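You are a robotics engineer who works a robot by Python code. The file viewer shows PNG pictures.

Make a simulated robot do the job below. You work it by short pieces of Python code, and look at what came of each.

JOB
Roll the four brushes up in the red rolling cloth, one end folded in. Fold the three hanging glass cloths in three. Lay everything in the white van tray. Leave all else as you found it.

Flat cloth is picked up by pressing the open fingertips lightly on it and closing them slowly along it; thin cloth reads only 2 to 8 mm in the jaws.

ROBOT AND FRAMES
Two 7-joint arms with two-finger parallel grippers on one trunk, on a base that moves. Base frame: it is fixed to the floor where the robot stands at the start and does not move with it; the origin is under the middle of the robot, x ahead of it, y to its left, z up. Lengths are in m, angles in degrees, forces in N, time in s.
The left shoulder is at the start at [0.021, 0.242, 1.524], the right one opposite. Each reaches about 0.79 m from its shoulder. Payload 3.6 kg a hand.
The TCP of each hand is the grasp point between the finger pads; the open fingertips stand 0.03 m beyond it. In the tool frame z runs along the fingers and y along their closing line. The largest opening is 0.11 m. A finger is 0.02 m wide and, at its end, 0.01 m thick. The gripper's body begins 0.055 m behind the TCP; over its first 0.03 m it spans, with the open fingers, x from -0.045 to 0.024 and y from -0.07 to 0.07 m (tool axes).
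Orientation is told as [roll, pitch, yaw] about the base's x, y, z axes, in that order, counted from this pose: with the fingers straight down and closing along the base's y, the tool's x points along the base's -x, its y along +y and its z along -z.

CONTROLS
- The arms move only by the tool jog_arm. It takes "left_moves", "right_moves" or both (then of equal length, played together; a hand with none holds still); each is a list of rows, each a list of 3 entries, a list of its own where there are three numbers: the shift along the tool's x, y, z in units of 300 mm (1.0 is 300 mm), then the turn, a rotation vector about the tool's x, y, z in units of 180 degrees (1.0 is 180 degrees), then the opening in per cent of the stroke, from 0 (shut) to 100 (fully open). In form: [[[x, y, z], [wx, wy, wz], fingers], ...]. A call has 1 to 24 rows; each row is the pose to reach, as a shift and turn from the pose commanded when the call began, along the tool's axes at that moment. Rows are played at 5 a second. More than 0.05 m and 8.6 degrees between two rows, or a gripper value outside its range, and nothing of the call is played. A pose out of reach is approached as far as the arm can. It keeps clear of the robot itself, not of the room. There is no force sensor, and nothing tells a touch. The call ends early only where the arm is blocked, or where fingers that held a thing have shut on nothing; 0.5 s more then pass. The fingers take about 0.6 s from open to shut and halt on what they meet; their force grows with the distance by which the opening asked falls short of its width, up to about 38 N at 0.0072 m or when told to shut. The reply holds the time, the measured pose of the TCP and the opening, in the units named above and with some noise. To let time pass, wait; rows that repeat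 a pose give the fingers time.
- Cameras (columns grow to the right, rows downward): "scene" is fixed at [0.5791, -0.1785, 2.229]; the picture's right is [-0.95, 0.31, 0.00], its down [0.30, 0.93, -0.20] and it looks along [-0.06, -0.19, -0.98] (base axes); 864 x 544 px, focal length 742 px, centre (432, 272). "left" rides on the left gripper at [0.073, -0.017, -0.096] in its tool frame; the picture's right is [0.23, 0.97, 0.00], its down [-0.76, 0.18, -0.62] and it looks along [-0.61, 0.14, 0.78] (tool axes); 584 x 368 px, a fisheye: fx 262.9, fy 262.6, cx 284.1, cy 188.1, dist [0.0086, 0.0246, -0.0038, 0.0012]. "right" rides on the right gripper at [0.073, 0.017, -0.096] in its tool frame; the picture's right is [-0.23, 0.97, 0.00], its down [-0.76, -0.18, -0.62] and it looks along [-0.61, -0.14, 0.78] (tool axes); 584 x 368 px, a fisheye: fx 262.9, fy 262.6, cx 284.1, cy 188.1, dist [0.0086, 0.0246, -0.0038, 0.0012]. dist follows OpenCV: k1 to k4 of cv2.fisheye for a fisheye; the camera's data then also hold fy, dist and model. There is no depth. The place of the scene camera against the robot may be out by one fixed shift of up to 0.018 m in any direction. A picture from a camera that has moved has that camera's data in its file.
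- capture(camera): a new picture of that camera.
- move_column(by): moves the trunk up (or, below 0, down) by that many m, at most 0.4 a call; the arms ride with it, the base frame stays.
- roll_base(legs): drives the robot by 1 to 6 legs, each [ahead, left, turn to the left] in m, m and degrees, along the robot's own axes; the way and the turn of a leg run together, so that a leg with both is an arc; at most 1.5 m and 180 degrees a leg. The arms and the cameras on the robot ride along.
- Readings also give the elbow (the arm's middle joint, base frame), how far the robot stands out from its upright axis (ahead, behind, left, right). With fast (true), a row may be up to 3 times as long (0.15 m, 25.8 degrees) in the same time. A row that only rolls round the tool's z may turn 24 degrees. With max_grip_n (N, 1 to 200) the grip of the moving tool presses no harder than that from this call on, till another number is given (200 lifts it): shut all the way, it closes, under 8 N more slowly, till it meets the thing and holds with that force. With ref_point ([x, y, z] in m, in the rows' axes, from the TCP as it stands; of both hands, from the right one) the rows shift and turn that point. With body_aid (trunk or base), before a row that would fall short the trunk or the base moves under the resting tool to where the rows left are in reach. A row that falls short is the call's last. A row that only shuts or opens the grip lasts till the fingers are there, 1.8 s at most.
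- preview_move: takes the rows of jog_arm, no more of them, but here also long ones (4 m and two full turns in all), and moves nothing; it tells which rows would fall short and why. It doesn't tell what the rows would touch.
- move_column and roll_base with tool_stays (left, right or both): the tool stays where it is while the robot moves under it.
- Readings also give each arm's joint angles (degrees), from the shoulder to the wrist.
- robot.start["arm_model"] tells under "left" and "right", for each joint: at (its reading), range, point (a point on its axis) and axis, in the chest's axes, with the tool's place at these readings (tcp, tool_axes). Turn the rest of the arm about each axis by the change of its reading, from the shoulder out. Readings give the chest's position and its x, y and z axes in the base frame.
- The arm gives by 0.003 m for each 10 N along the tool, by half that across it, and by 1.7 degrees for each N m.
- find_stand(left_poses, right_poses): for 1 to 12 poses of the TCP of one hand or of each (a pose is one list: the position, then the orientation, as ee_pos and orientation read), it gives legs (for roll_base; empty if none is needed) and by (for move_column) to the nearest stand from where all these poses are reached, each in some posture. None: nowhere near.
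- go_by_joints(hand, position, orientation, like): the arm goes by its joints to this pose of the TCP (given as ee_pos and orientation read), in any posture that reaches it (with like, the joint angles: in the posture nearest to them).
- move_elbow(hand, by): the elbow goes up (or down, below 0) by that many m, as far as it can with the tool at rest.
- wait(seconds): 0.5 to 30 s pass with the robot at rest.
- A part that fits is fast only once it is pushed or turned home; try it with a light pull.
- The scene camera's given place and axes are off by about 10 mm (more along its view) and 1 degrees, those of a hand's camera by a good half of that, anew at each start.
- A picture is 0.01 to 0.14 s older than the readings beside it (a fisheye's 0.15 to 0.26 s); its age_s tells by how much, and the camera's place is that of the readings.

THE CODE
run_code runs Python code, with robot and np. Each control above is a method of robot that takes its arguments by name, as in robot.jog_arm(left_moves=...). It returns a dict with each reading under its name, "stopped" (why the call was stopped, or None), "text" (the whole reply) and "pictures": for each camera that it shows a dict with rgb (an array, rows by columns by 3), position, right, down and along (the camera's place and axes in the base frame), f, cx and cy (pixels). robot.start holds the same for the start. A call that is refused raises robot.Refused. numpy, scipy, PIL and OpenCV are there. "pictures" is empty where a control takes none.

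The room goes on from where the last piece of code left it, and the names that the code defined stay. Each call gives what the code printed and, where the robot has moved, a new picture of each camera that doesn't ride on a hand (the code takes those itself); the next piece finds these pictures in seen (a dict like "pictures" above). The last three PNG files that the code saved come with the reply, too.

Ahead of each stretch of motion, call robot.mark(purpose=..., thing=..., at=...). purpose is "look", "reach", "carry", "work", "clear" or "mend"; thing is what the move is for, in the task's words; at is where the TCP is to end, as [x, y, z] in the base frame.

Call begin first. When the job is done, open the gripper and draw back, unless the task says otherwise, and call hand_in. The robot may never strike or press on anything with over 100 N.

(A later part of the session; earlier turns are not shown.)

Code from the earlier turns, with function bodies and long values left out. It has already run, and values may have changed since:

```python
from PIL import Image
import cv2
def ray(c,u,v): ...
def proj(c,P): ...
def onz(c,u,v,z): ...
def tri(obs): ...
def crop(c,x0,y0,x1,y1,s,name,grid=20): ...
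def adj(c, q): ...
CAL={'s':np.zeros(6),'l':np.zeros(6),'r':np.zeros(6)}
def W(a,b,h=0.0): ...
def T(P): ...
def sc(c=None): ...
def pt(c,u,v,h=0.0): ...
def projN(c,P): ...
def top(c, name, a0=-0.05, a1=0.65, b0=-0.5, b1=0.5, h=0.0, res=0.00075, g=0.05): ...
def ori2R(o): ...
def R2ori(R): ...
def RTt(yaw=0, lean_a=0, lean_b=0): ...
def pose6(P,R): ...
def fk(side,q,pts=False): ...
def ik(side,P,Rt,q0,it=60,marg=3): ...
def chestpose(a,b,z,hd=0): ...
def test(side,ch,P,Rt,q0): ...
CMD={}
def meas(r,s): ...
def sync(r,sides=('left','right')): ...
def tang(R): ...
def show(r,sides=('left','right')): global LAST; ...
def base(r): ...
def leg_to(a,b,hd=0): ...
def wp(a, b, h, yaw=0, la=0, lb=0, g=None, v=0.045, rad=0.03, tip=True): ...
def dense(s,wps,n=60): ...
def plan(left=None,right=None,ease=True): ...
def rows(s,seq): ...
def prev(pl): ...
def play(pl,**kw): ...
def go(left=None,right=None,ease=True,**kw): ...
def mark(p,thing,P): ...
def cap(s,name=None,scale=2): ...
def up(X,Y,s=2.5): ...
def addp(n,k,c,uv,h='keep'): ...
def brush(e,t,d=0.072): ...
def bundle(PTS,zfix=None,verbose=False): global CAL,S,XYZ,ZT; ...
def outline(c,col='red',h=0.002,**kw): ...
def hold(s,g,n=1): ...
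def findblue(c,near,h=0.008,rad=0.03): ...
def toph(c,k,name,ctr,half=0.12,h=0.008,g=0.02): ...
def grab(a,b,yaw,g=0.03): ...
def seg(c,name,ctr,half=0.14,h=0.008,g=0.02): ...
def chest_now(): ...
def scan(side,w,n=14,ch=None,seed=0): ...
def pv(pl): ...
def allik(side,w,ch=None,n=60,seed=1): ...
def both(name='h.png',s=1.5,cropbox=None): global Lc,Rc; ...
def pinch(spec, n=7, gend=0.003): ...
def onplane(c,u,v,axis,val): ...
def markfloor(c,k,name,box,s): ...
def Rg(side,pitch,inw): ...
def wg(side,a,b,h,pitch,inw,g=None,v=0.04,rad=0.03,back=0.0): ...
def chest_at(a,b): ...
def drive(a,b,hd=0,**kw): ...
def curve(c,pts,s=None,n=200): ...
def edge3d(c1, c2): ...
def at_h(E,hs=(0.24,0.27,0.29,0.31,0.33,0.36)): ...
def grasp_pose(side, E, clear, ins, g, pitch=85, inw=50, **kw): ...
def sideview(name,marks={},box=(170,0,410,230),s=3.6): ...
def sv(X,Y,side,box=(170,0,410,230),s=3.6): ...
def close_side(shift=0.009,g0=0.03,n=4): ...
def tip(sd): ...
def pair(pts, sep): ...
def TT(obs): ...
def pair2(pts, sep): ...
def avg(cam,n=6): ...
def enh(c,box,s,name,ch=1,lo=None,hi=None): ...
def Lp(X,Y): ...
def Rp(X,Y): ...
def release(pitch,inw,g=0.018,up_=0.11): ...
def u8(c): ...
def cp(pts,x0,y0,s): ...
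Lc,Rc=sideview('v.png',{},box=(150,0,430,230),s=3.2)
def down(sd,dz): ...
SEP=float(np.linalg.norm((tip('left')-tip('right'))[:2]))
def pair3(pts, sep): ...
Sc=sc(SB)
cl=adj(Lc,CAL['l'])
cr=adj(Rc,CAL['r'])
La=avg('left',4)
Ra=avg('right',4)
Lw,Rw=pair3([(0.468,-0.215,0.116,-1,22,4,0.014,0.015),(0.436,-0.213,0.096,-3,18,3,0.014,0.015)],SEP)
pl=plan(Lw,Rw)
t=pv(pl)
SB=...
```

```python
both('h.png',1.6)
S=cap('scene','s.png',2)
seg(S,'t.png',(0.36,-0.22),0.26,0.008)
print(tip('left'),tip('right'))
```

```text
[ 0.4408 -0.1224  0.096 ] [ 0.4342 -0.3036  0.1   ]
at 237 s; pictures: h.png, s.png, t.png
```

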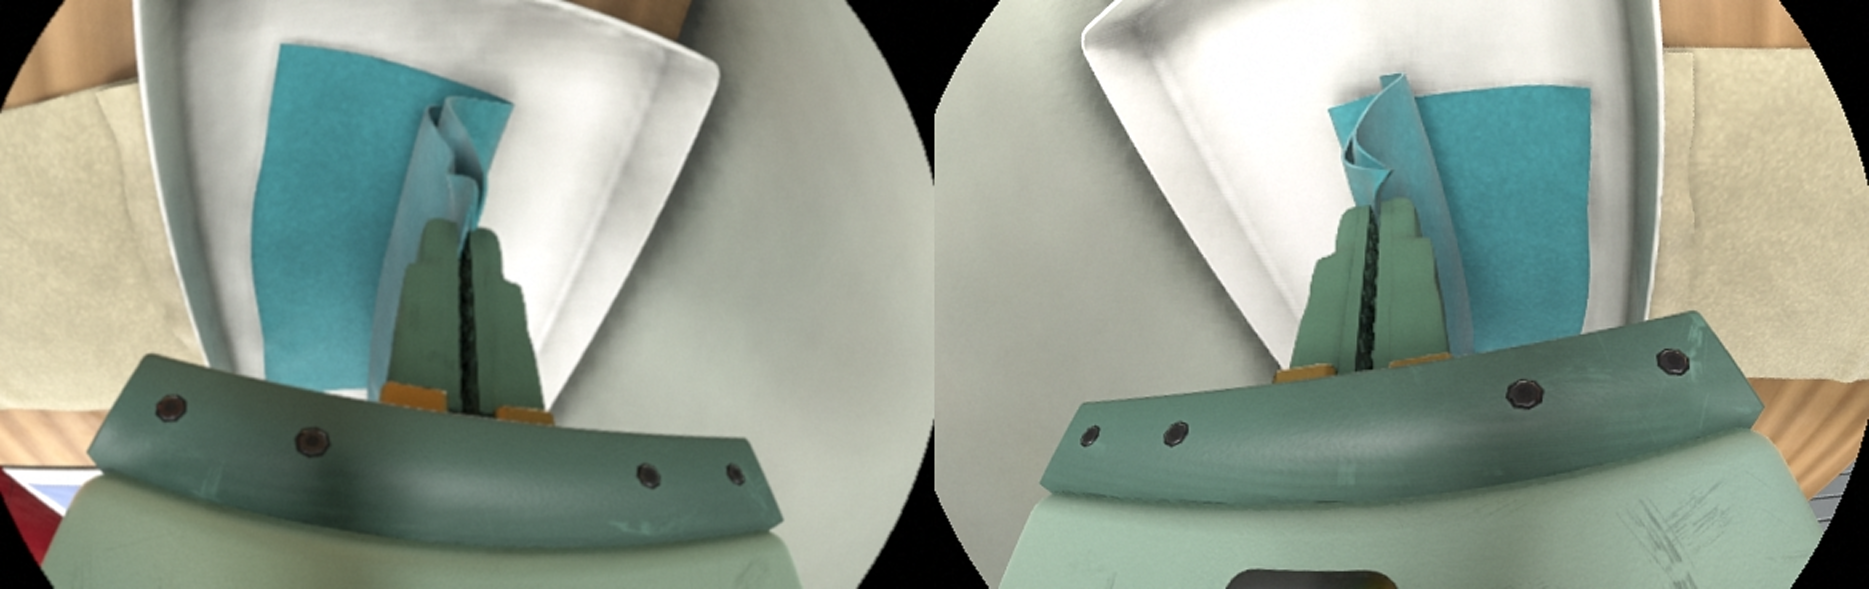

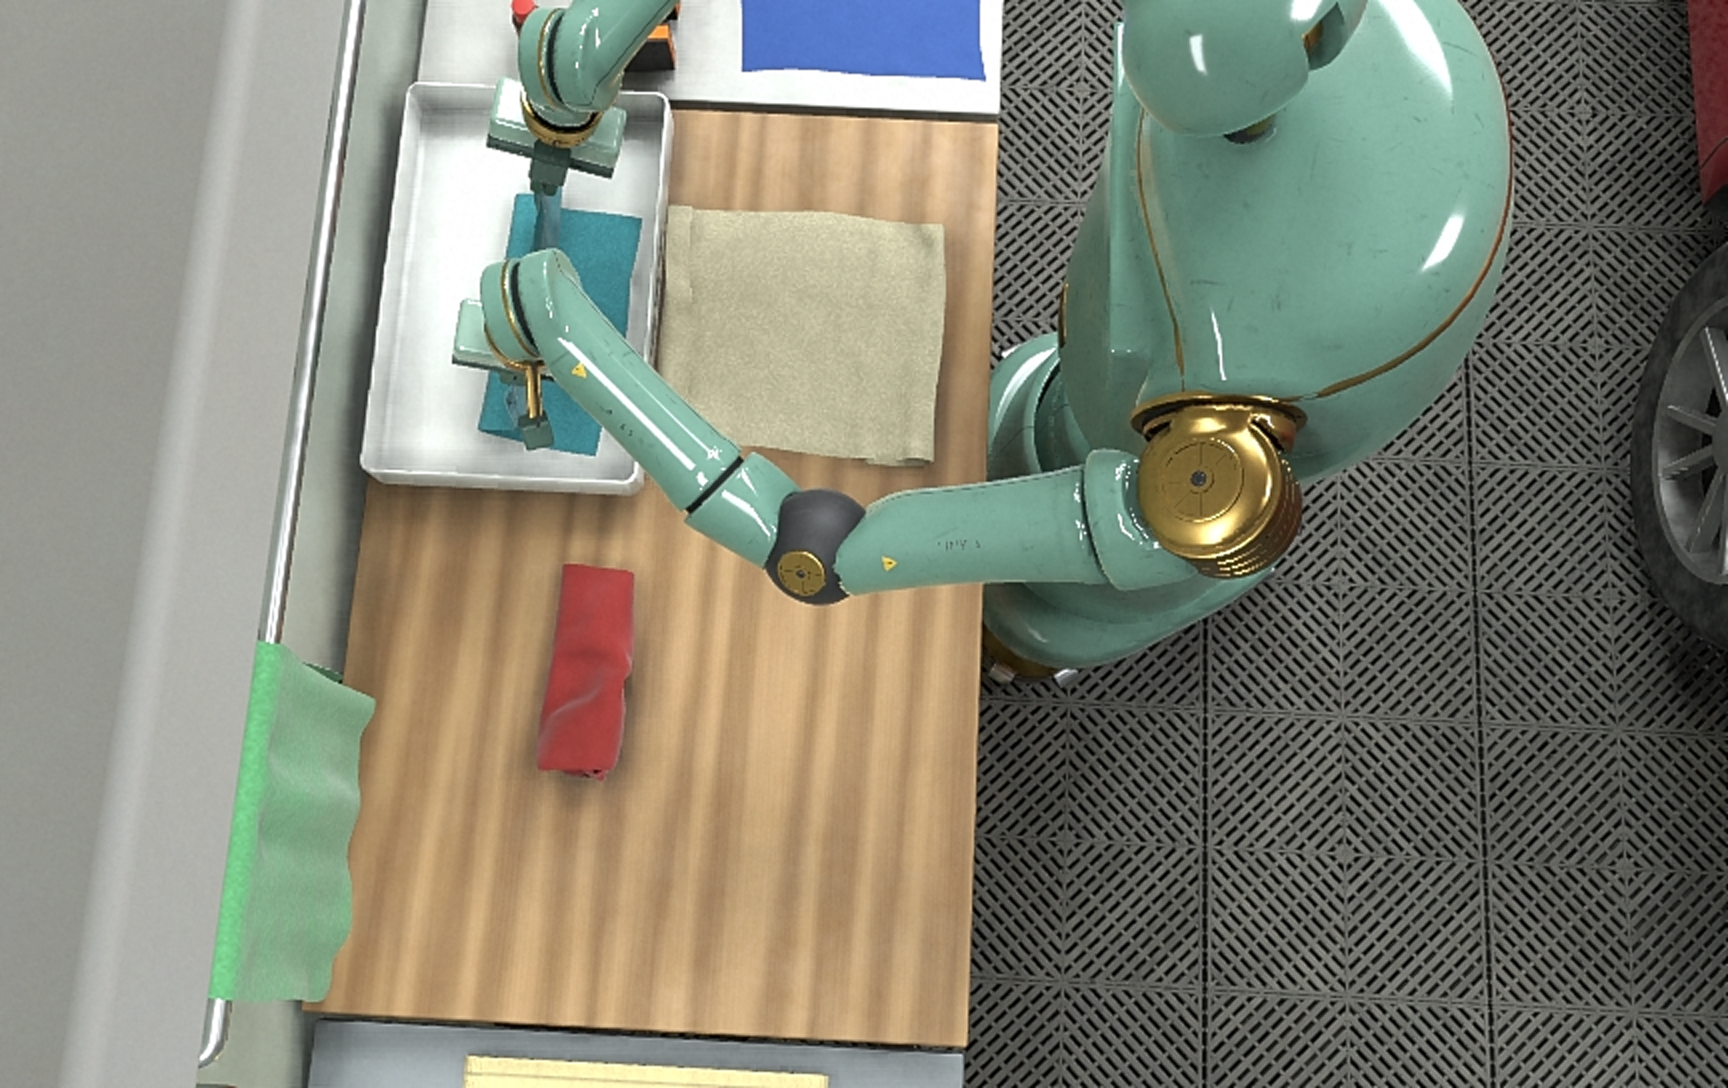

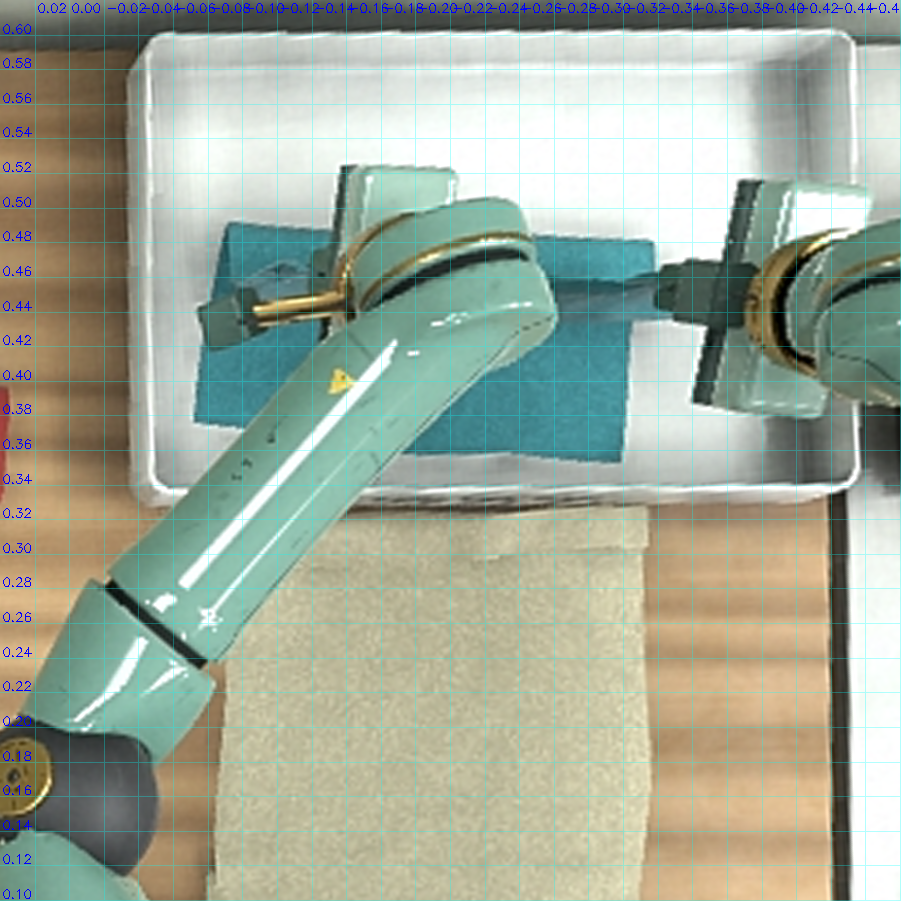

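```python
La=avg('left',6); Ra=avg('right',6)
enh(La,(220,30,350,190),6,'l.png'); enh(Ra,(220,25,350,185),6,'r.png')
cl=adj(La,CAL['l']); cr=adj(Ra,CAL['r'])
print(T(cl['position']),T(cr['position']))
```

```text
[ 0.3882 -0.0415  0.2019] [ 0.3746 -0.3753  0.2096]
at 237 s; pictures: l.png, r.png
```

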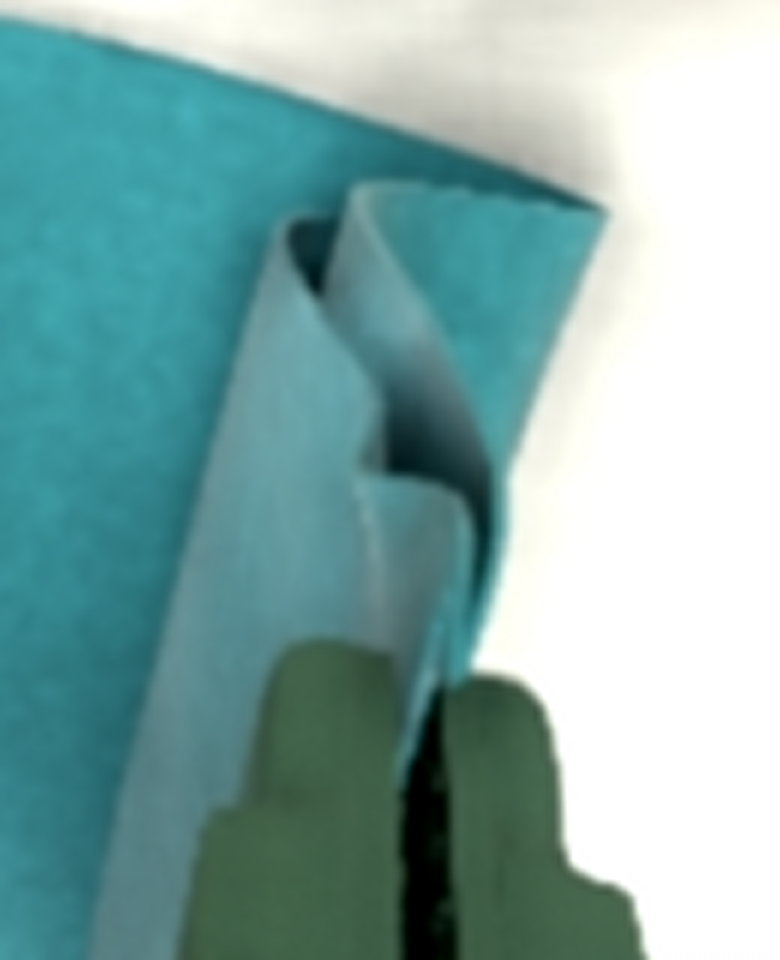

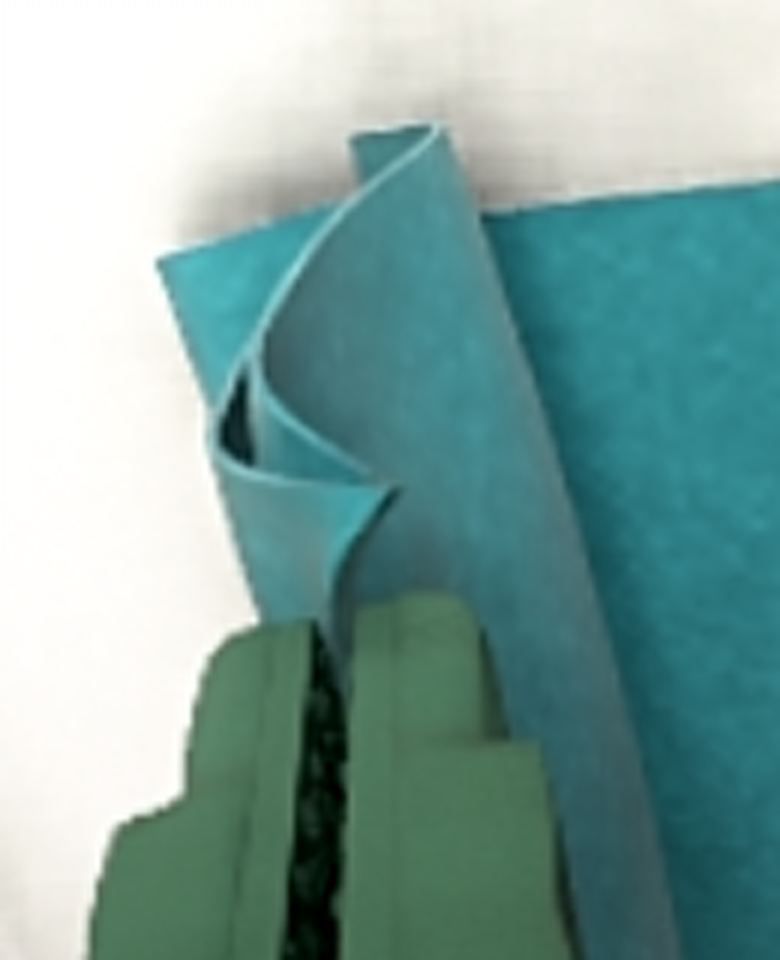

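```python
print(pt(cl,321.3,64.7,0.005),pt(cl,279.2,60.8,0.012),pt(cl,267.5,66.7,0.012))
print(pt(cr,246.3,68.7,0.005),pt(cr,293,45.8,0.012),pt(cr,278.3,47.5,0.005))
Lw,Rw=pair3([(0.408,-0.210,0.066,-4,17,3,0.016,0.02),(0.384,-0.207,0.044,-5,14,3,0.014,0.01),(0.371,-0.205,0.029,-5,12,3,0.010,0.01)],SEP)
pl=plan(Lw,Rw); print(len(pl['left']),pv(pl))
```

```text
[ 0.4931 -0.0926  0.005 ] [ 0.4538 -0.0921  0.012 ] [ 0.4455 -0.0977  0.012 ]
[ 0.4914 -0.3274  0.005 ] [ 0.4418 -0.3388  0.012 ] [ 0.4566 -0.3388  0.005 ]
8 every row is in reach
at 237 s; pictures: scene
```

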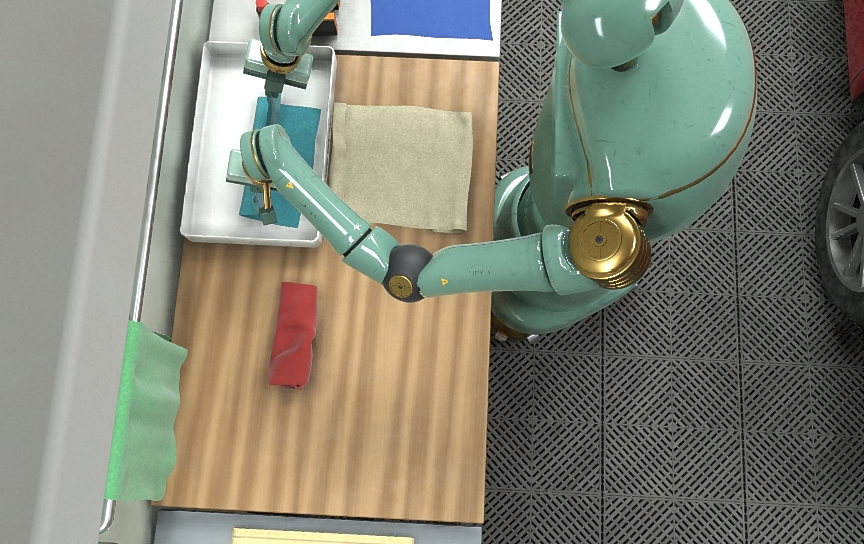

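```python
mark('work','teal glass cloth',W(0.371,-0.205,0.06))
r=play(pl)
both('h.png',1.6)
seg(cap('scene'),'t.png',(0.42,-0.22),0.2,0.008)
```

```text
left T [ 0.3722 -0.1124  0.0571] ang [-95.1  11.6  -3.2] w 0.0024 | meas-cmd mm [-0.5  0.6 -1.2] deg [-0.2  0.4 -0.1] q [62, 14, -52, 77, 80, -115, -13]
right T [ 0.3597 -0.297   0.061 ] ang [84.9 12.   3.3] w 0.0021 | meas-cmd mm [-0.2 -0.1 -1.3] deg [ 0.3 -0.  -0.1] q [90, 22, -97, 81, 97, -83, 3]
at 239 s; pictures: scene, h.png, t.png
```

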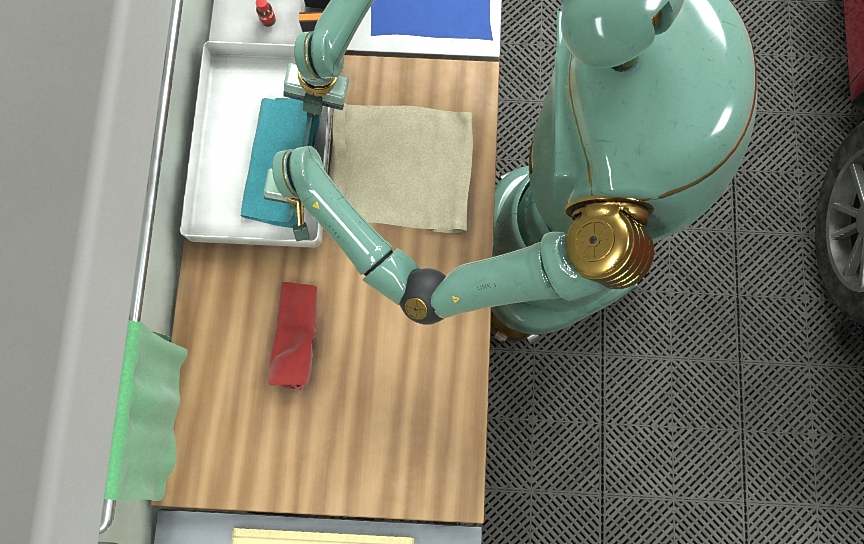

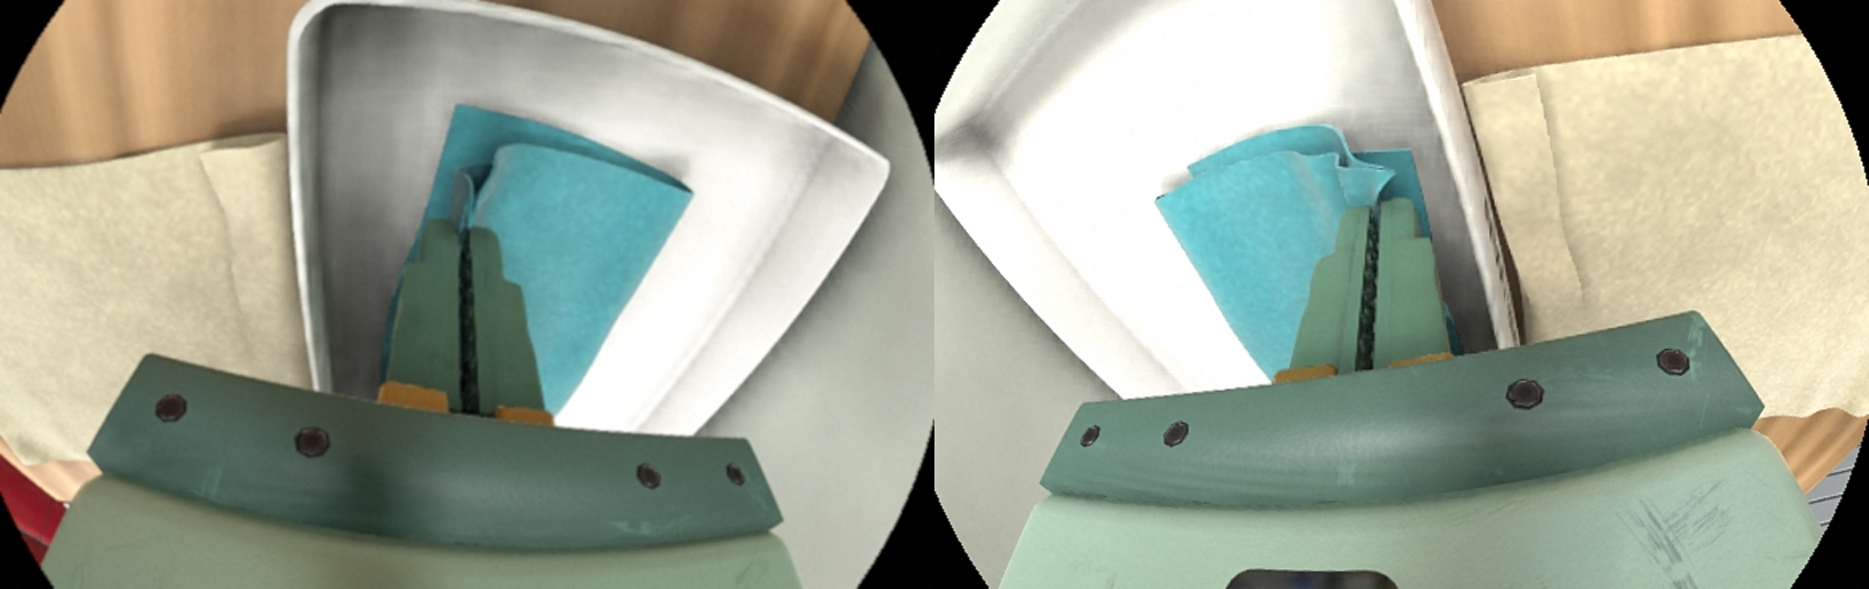

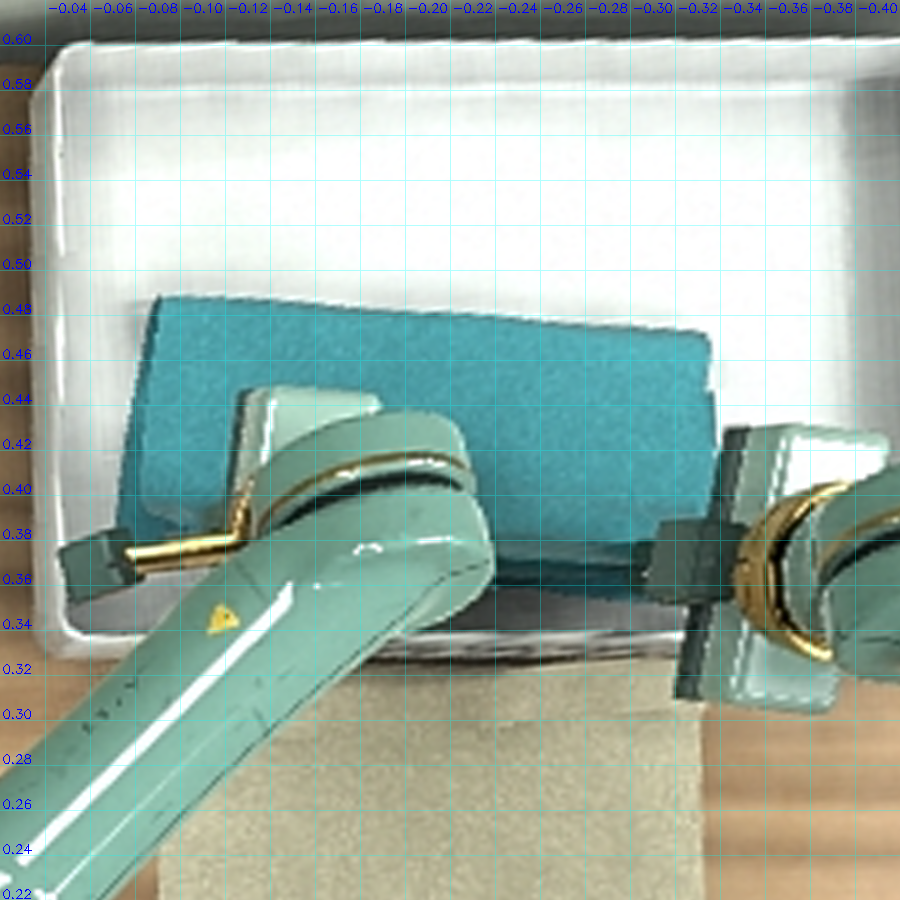

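```python
S=avg('scene',6); S['rgb']=u8(S['rgb']) if False else np.clip(S['rgb'],0,255).astype(np.uint8)
seg(S,'t.png',(0.19,-0.2),0.17,0.003)
import linecache
ks=[k for k in linecache.cache if not k.startswith('/')]
print(len(ks),ks[-5:])
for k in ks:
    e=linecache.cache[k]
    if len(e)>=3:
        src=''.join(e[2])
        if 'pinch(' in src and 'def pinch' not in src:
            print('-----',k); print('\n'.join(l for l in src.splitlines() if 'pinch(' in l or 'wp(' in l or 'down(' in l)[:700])
```

```text
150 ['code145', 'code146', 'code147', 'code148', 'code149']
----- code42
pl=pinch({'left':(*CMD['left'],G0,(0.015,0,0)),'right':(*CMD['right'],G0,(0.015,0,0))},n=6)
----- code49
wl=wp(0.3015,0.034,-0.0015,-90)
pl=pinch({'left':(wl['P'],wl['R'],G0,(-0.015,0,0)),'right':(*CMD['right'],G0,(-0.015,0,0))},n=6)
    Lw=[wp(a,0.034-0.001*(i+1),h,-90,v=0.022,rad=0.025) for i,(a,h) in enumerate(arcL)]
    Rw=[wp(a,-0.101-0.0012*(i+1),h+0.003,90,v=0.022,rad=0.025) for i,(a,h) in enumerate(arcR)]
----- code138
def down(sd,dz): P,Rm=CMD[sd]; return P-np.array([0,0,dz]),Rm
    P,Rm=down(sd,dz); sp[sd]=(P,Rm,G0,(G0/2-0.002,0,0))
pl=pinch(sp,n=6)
at 239 s; pictures: t.png
```

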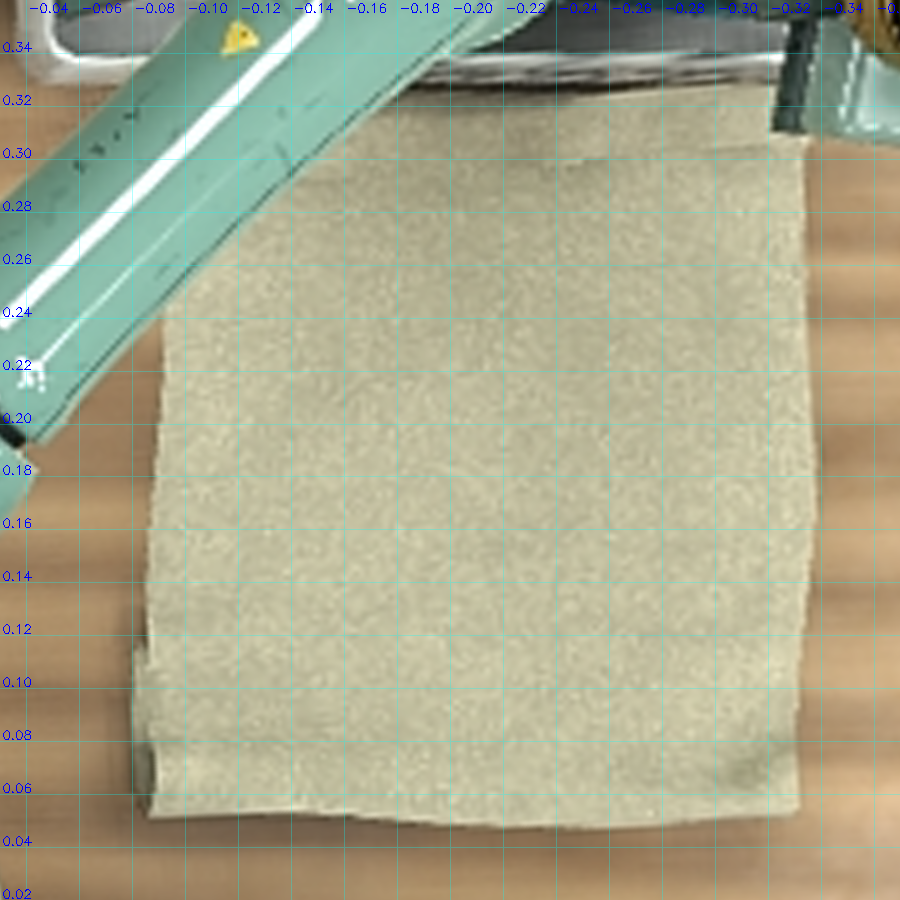

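```python
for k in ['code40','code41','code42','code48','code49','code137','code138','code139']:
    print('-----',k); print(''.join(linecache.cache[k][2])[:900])
La=avg('left',4); Ra=avg('right',4); cl=adj(La,CAL['l']); cr=adj(Ra,CAL['r'])
for X,Y in [(200,153),(283,137),(240,310),(0,170)]: print('L',pt(cl,*up(X,Y,1.6),0.003))
for X,Y in [(1535,73),(1464,84),(1582,300),(1795,36)]: print('R',pt(cr,*up(X-934.4,Y,1.6),0.003))
```

```text
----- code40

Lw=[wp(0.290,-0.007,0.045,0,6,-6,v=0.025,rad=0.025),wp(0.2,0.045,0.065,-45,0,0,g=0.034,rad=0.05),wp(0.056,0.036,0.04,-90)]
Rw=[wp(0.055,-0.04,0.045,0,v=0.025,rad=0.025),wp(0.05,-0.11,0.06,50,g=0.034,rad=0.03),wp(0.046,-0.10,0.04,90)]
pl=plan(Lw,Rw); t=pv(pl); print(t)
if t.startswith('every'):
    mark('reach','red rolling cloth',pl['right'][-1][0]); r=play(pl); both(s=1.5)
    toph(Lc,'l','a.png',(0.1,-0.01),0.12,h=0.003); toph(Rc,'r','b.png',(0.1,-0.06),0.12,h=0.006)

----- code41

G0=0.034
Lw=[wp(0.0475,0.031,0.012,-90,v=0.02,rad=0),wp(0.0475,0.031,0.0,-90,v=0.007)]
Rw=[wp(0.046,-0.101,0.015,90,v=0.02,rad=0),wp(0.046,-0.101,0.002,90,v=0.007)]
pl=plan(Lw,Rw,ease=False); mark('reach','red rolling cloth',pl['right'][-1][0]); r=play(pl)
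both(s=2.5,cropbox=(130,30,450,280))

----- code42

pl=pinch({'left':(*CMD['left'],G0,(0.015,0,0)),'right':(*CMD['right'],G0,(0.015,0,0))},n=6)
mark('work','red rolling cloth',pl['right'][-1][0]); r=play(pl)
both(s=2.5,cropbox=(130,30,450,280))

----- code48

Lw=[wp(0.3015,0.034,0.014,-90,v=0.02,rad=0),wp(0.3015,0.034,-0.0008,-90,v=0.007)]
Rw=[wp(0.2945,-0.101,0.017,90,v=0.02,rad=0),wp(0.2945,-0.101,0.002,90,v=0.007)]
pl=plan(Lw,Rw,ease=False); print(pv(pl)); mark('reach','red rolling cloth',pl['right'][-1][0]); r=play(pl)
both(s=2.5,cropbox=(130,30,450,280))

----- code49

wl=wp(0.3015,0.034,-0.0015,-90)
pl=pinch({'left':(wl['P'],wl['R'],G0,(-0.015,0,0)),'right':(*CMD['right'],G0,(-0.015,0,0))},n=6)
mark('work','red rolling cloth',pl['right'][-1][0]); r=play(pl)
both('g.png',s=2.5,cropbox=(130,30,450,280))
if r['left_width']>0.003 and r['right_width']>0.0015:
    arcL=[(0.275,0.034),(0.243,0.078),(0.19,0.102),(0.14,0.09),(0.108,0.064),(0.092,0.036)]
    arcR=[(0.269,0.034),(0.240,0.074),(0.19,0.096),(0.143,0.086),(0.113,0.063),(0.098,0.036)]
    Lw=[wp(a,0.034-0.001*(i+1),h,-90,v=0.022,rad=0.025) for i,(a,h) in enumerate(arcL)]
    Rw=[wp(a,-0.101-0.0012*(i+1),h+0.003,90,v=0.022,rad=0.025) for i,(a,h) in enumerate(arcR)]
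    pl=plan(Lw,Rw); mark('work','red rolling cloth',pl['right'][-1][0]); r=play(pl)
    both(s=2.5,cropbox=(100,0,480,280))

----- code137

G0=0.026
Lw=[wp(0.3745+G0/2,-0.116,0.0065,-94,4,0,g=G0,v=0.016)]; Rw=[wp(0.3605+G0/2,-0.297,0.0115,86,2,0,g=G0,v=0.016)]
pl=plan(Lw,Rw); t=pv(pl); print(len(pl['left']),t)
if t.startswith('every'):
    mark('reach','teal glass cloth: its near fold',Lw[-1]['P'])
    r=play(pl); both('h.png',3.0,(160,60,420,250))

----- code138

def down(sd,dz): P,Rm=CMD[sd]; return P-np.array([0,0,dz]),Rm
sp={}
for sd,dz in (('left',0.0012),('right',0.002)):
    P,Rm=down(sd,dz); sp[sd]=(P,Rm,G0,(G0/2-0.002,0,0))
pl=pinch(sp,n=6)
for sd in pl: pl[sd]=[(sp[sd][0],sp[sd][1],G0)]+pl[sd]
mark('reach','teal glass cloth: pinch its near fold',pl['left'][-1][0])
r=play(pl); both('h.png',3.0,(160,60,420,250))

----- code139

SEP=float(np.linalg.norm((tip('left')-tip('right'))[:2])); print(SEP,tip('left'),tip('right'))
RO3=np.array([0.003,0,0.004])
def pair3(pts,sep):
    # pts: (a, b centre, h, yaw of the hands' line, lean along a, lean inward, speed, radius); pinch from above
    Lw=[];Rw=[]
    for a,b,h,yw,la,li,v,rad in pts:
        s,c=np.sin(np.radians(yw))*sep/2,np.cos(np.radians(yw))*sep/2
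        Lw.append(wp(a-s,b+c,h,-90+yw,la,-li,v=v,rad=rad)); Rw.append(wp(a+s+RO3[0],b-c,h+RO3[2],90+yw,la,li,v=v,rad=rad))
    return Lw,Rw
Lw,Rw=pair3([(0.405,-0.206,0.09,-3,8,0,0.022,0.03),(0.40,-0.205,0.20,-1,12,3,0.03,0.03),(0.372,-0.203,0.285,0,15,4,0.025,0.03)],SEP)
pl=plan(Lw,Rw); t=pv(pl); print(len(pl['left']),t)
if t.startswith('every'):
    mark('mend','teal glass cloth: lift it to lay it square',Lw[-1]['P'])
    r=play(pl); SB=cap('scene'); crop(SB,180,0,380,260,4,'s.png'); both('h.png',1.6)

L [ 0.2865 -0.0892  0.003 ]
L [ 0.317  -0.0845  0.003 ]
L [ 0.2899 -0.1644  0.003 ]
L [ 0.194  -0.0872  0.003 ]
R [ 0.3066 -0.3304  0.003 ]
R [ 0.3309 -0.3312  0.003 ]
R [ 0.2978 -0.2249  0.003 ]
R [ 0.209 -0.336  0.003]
at 239 s; pictures: none, as the robot has not moved
```

```python
tl,tr=tip('left'),tip('right'); print(tl,tr)
G0=0.034
Lw=[wp(tl[0]-0.002,tl[1],tl[2]-0.003,-95,9,-3,g=0.013,v=0.002,rad=0.001),wp(tl[0]-0.003,tl[1],0.075,-94,8,-2,g=0.014,v=0.02,rad=0.02),
    wp(0.27,-0.116,0.085,-91,3,0,g=G0,v=0.04,rad=0.03),wp(0.226,-0.118,0.02,-90,0,0,g=G0,v=0.025)]
Rw=[wp(tr[0]-0.001,tr[1],tr[2]-0.003,85,9,3,g=0.013,v=0.002,rad=0.001),wp(tr[0]-0.001,tr[1],0.079,86,8,2,g=0.014,v=0.02,rad=0.02),
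    wp(0.275,-0.305,0.089,89,3,0,g=G0,v=0.04,rad=0.03),wp(0.233,-0.308,0.024,90,0,0,g=G0,v=0.025)]
pl=plan(Lw,Rw); t=pv(pl); print(len(pl['left']),t)
for q in pl['left'][:8]: print(np.round(T(q[0]+0.03*q[1][:,2]),4),round(q[2],4))
```

```text
[ 0.3789 -0.1146  0.029 ] [ 0.3661 -0.2954  0.033 ]
10 every row is in reach
[ 0.3782 -0.1146  0.0279] 0.0046
[ 0.3768 -0.1146  0.0328] 0.0131
[ 0.3764 -0.1146  0.0524] 0.0135
[ 0.3704 -0.1146  0.071 ] 0.0142
[ 0.3316 -0.1152  0.0792] 0.0224
[ 0.2914 -0.1157  0.0823] 0.03
[ 0.2622 -0.1164  0.0705] 0.034
[ 0.2469 -0.117   0.0509] 0.034
at 239 s; pictures: scene
```

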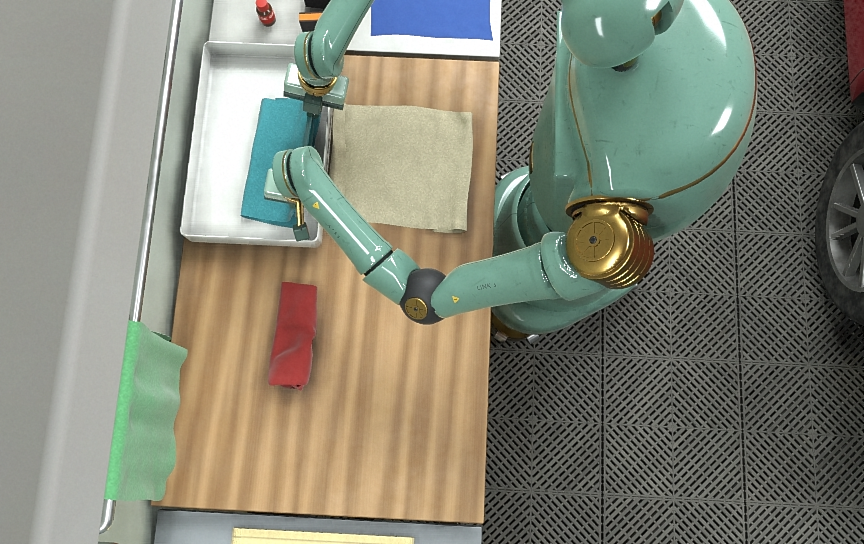

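```python
mark('clear','teal glass cloth',Lw[1]['P'])
p0={s:[(CMD[s][0],CMD[s][1],0.013)] for s in ('left','right')}
r=play(p0)
Lw[0]['v']=0.012; Rw[0]['v']=0.012
pl=plan(Lw,Rw)
mark('reach','cream glass cloth',Lw[-1]['P'])
r=play(pl); both('h.png',1.6)
seg(cap('scene'),'t.png',(0.40,-0.22),0.2,0.008)
```

```text
left T [ 0.3727 -0.1125  0.0575] ang [-95.1  11.6  -3.2] w 0.0133 | meas-cmd mm [ 0.1  0.6 -0.8] deg [-0.2  0.4 -0.1] q [62, 14, -52, 77, 80, -115, -13]
right T [ 0.3602 -0.2972  0.0615] ang [84.9 12.   3.3] w 0.0129 | meas-cmd mm [ 0.3 -0.2 -0.8] deg [ 0.3 -0.  -0.1] q [90, 22, -97, 81, 98, -83, 3]
left T [ 0.2253 -0.1179  0.0497] ang [-90.3  -0.2  -0.3] w 0.0325 | meas-cmd mm [-0.7  0.1 -0.3] deg [-0.3  0.2 -0.3] q [59, 24, -63, 105, 105, -132, 26]
right T [ 0.2331 -0.3082  0.0537] ang [89.9  0.1  0.4] w 0.0333 | meas-cmd mm [ 0.1 -0.2 -0.3] deg [ 0.4 -0.1 -0.1] q [91, 29, -102, 104, 106, -91, 15]
at 242 s; pictures: scene, h.png, t.png
```

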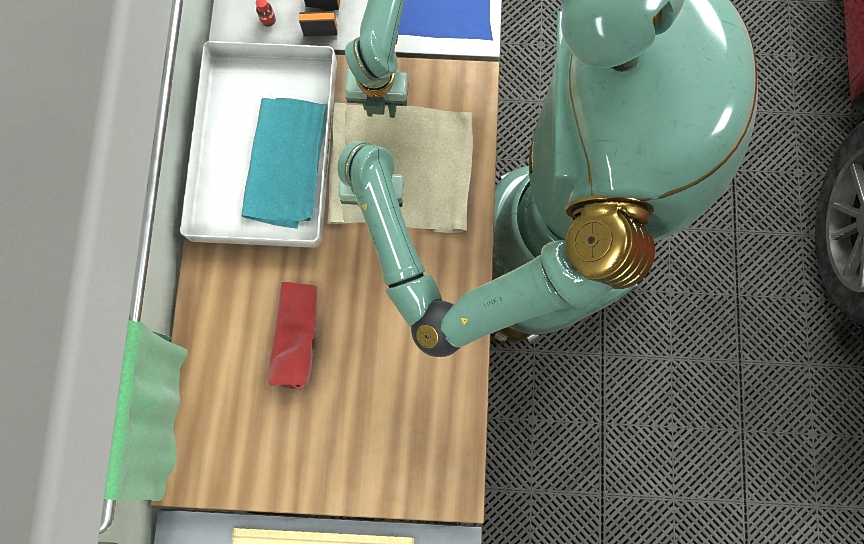

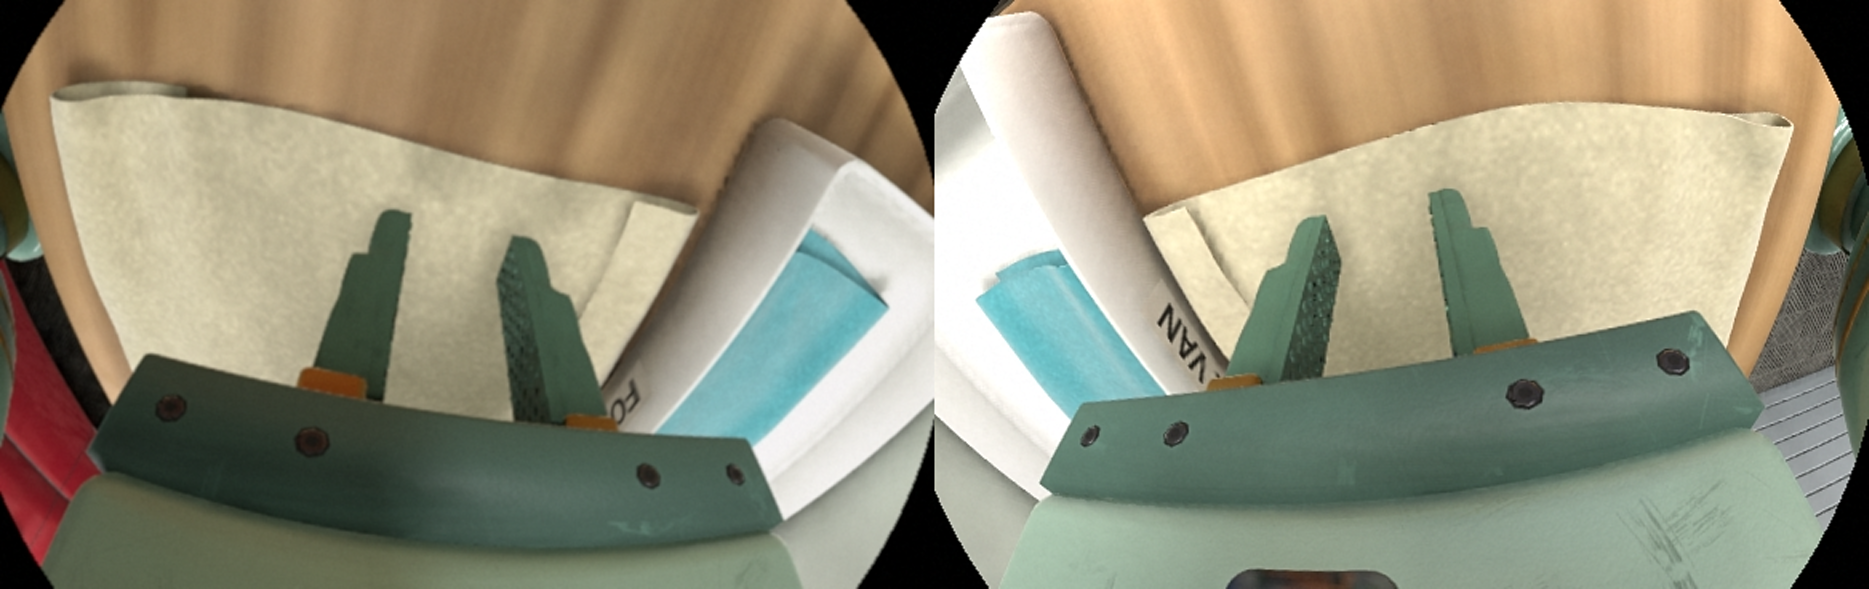

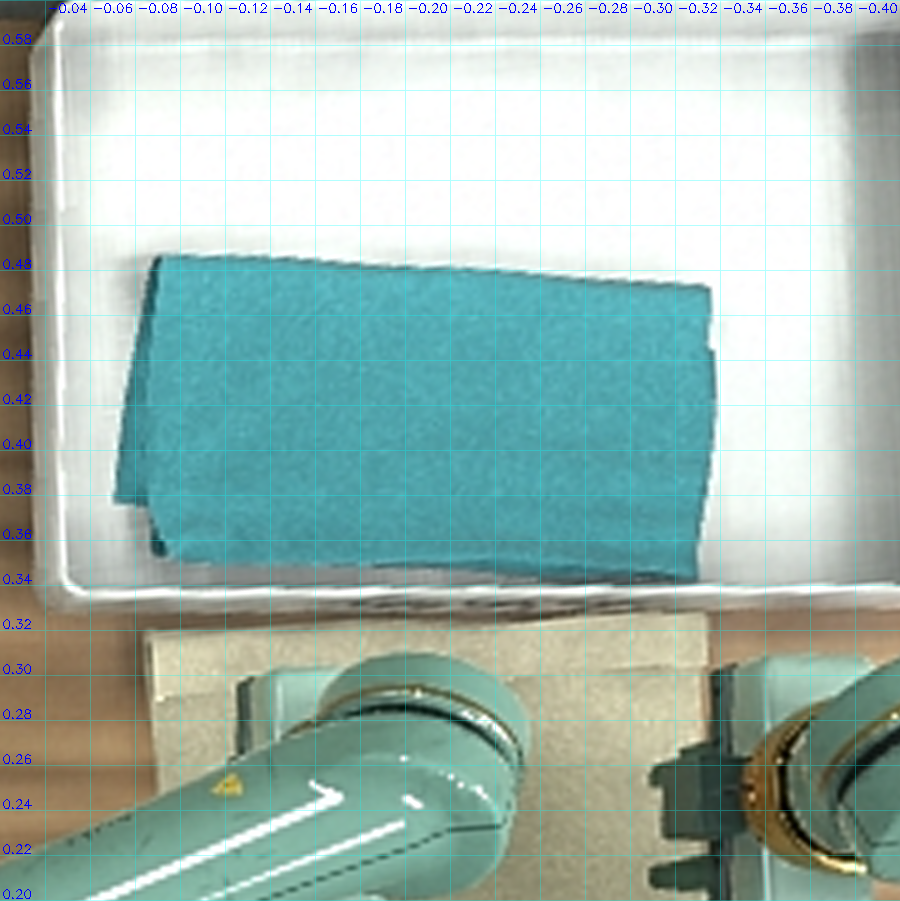

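```python
cl=adj(Lc,CAL['l']); cr=adj(Rc,CAL['r'])
for X,Y,h in [(632,202,0.004),(698,211,0.004),(50,97,0.007),(185,88,0.002),(450,150,0.002)]: print('L',pt(cl,*up(X,Y,1.6),h))
for X,Y,h in [(1185,208,0.004),(1143,215,0.004),(1793,125,0.006),(1400,133,0.002)]: print('R',pt(cr,*up(X-934.4,Y,1.6),h-0.004+0.004))
```

```text
L [ 0.2855 -0.0901  0.004 ]
L [ 0.3155 -0.0847  0.004 ]
L [ 0.047  -0.0844  0.007 ]
L [ 0.1151 -0.0806  0.002 ]
L [ 0.215  -0.0895  0.002 ]
R [ 0.3136 -0.3287  0.004 ]
R [ 0.3354 -0.3318  0.004 ]
R [ 0.0453 -0.323   0.006 ]
R [ 0.2217 -0.3351  0.002 ]
at 242 s; pictures: none, as the robot has not moved
```

```python
Lw=[wp(0.226,-0.118,0.008,-90,v=0.012,rad=0),wp(0.226,-0.118,-0.001,-90,v=0.006)]
Rw=[wp(0.235,-0.307,0.012,90,v=0.012,rad=0),wp(0.235,-0.307,0.0025,90,v=0.006)]
pl=plan(Lw,Rw,ease=False)
pp=pinch({'left':(Lw[-1]['P'],Lw[-1]['R'],G0,(0,0,0)),'right':(Rw[-1]['P'],Rw[-1]['R'],G0,(0,0,0))},n=6)
for sd in pl: pl[sd]=pl[sd]+[pl[sd][-1]]+pp[sd]
mark('reach','cream glass cloth: pinch its third-line',Lw[-1]['P'])
r=play(pl); both('h.png',1.6)
```

```text
left T [ 0.2256 -0.1177  0.0301] ang [-90.3  -0.4  -0.3] w 0.0021 | meas-cmd mm [-0.4  0.3  1.1] deg [-0.3  0.4 -0.3] q [55, 23, -62, 103, 101, -131, 22]
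right T [ 0.2344 -0.3065  0.0334] ang [90.   0.1  0.2] w 0.0021 | meas-cmd mm [-0.6  0.5  0.9] deg [ 0.2 -0.1 -0. ] q [88, 28, -102, 102, 104, -90, 14]
at 245 s; pictures: scene, h.png
```

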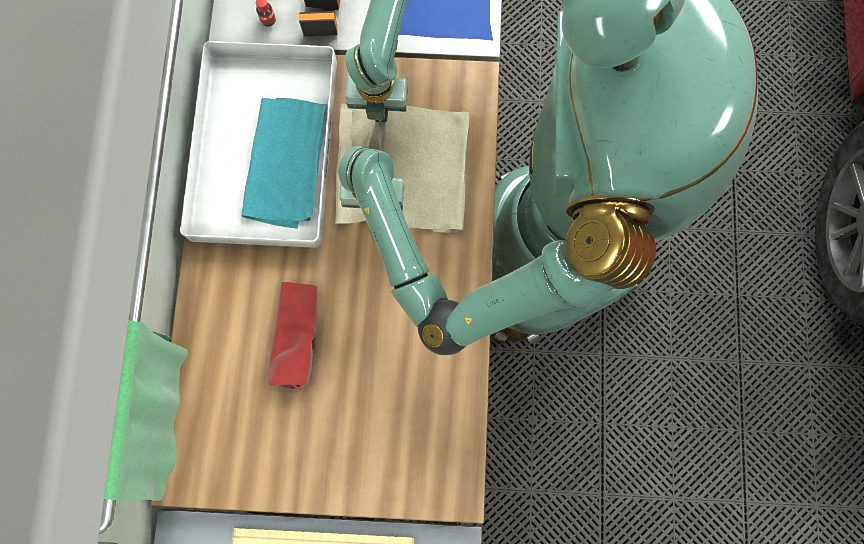

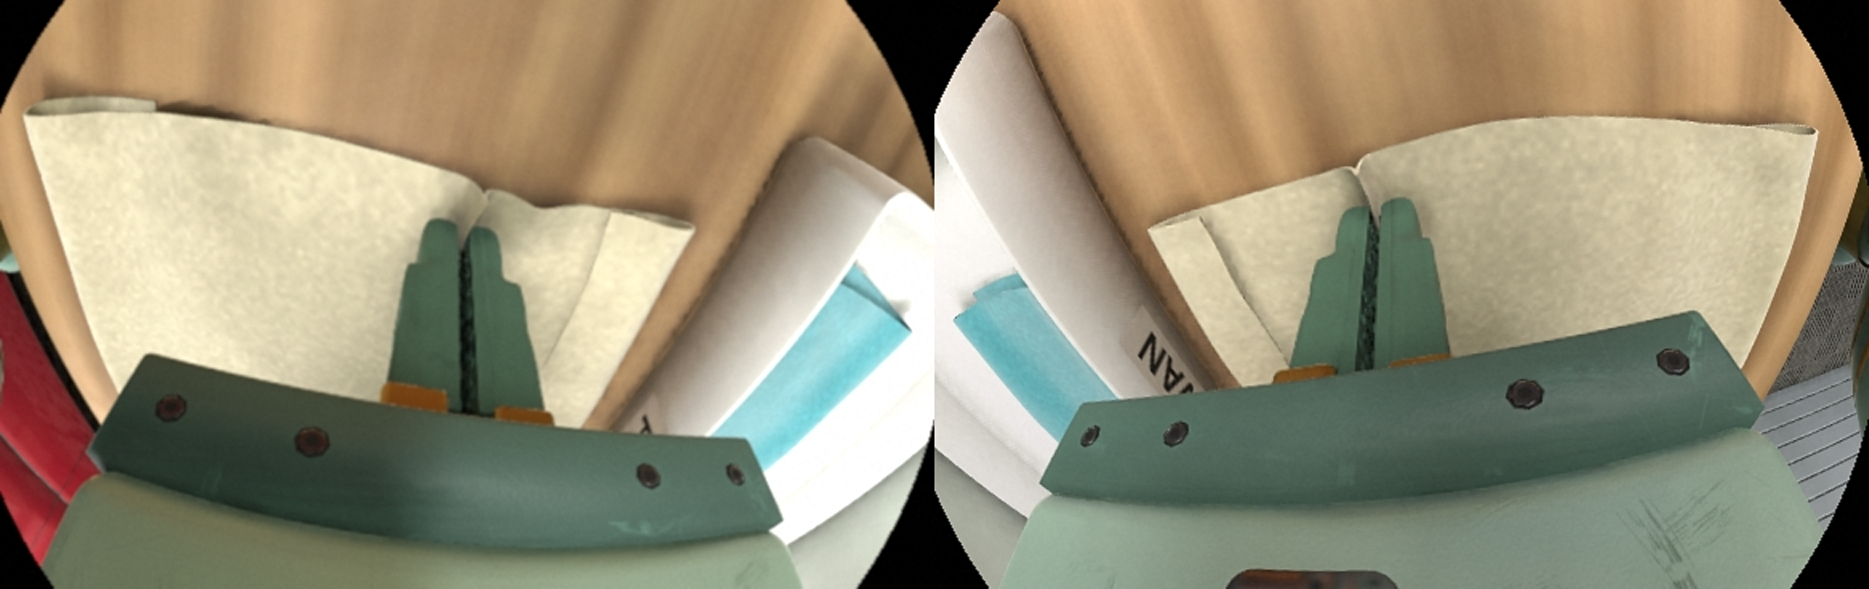

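```python
La=avg('left',5); Ra=avg('right',5)
for c,box,n in ((La,(240,90,360,190),'l.png'),(Ra,(210,80,330,180),'r.png')):
    x0,y0,x1,y1=box; im=c['rgb'][y0:y1,x0:x1]; im=np.clip((im-60)*1.4,0,255).astype(np.uint8)
    Image.fromarray(cv2.resize(im,None,fx=7,fy=7,interpolation=cv2.INTER_CUBIC)).save(n)
```

```text
at 245 s; pictures: l.png, r.png
```

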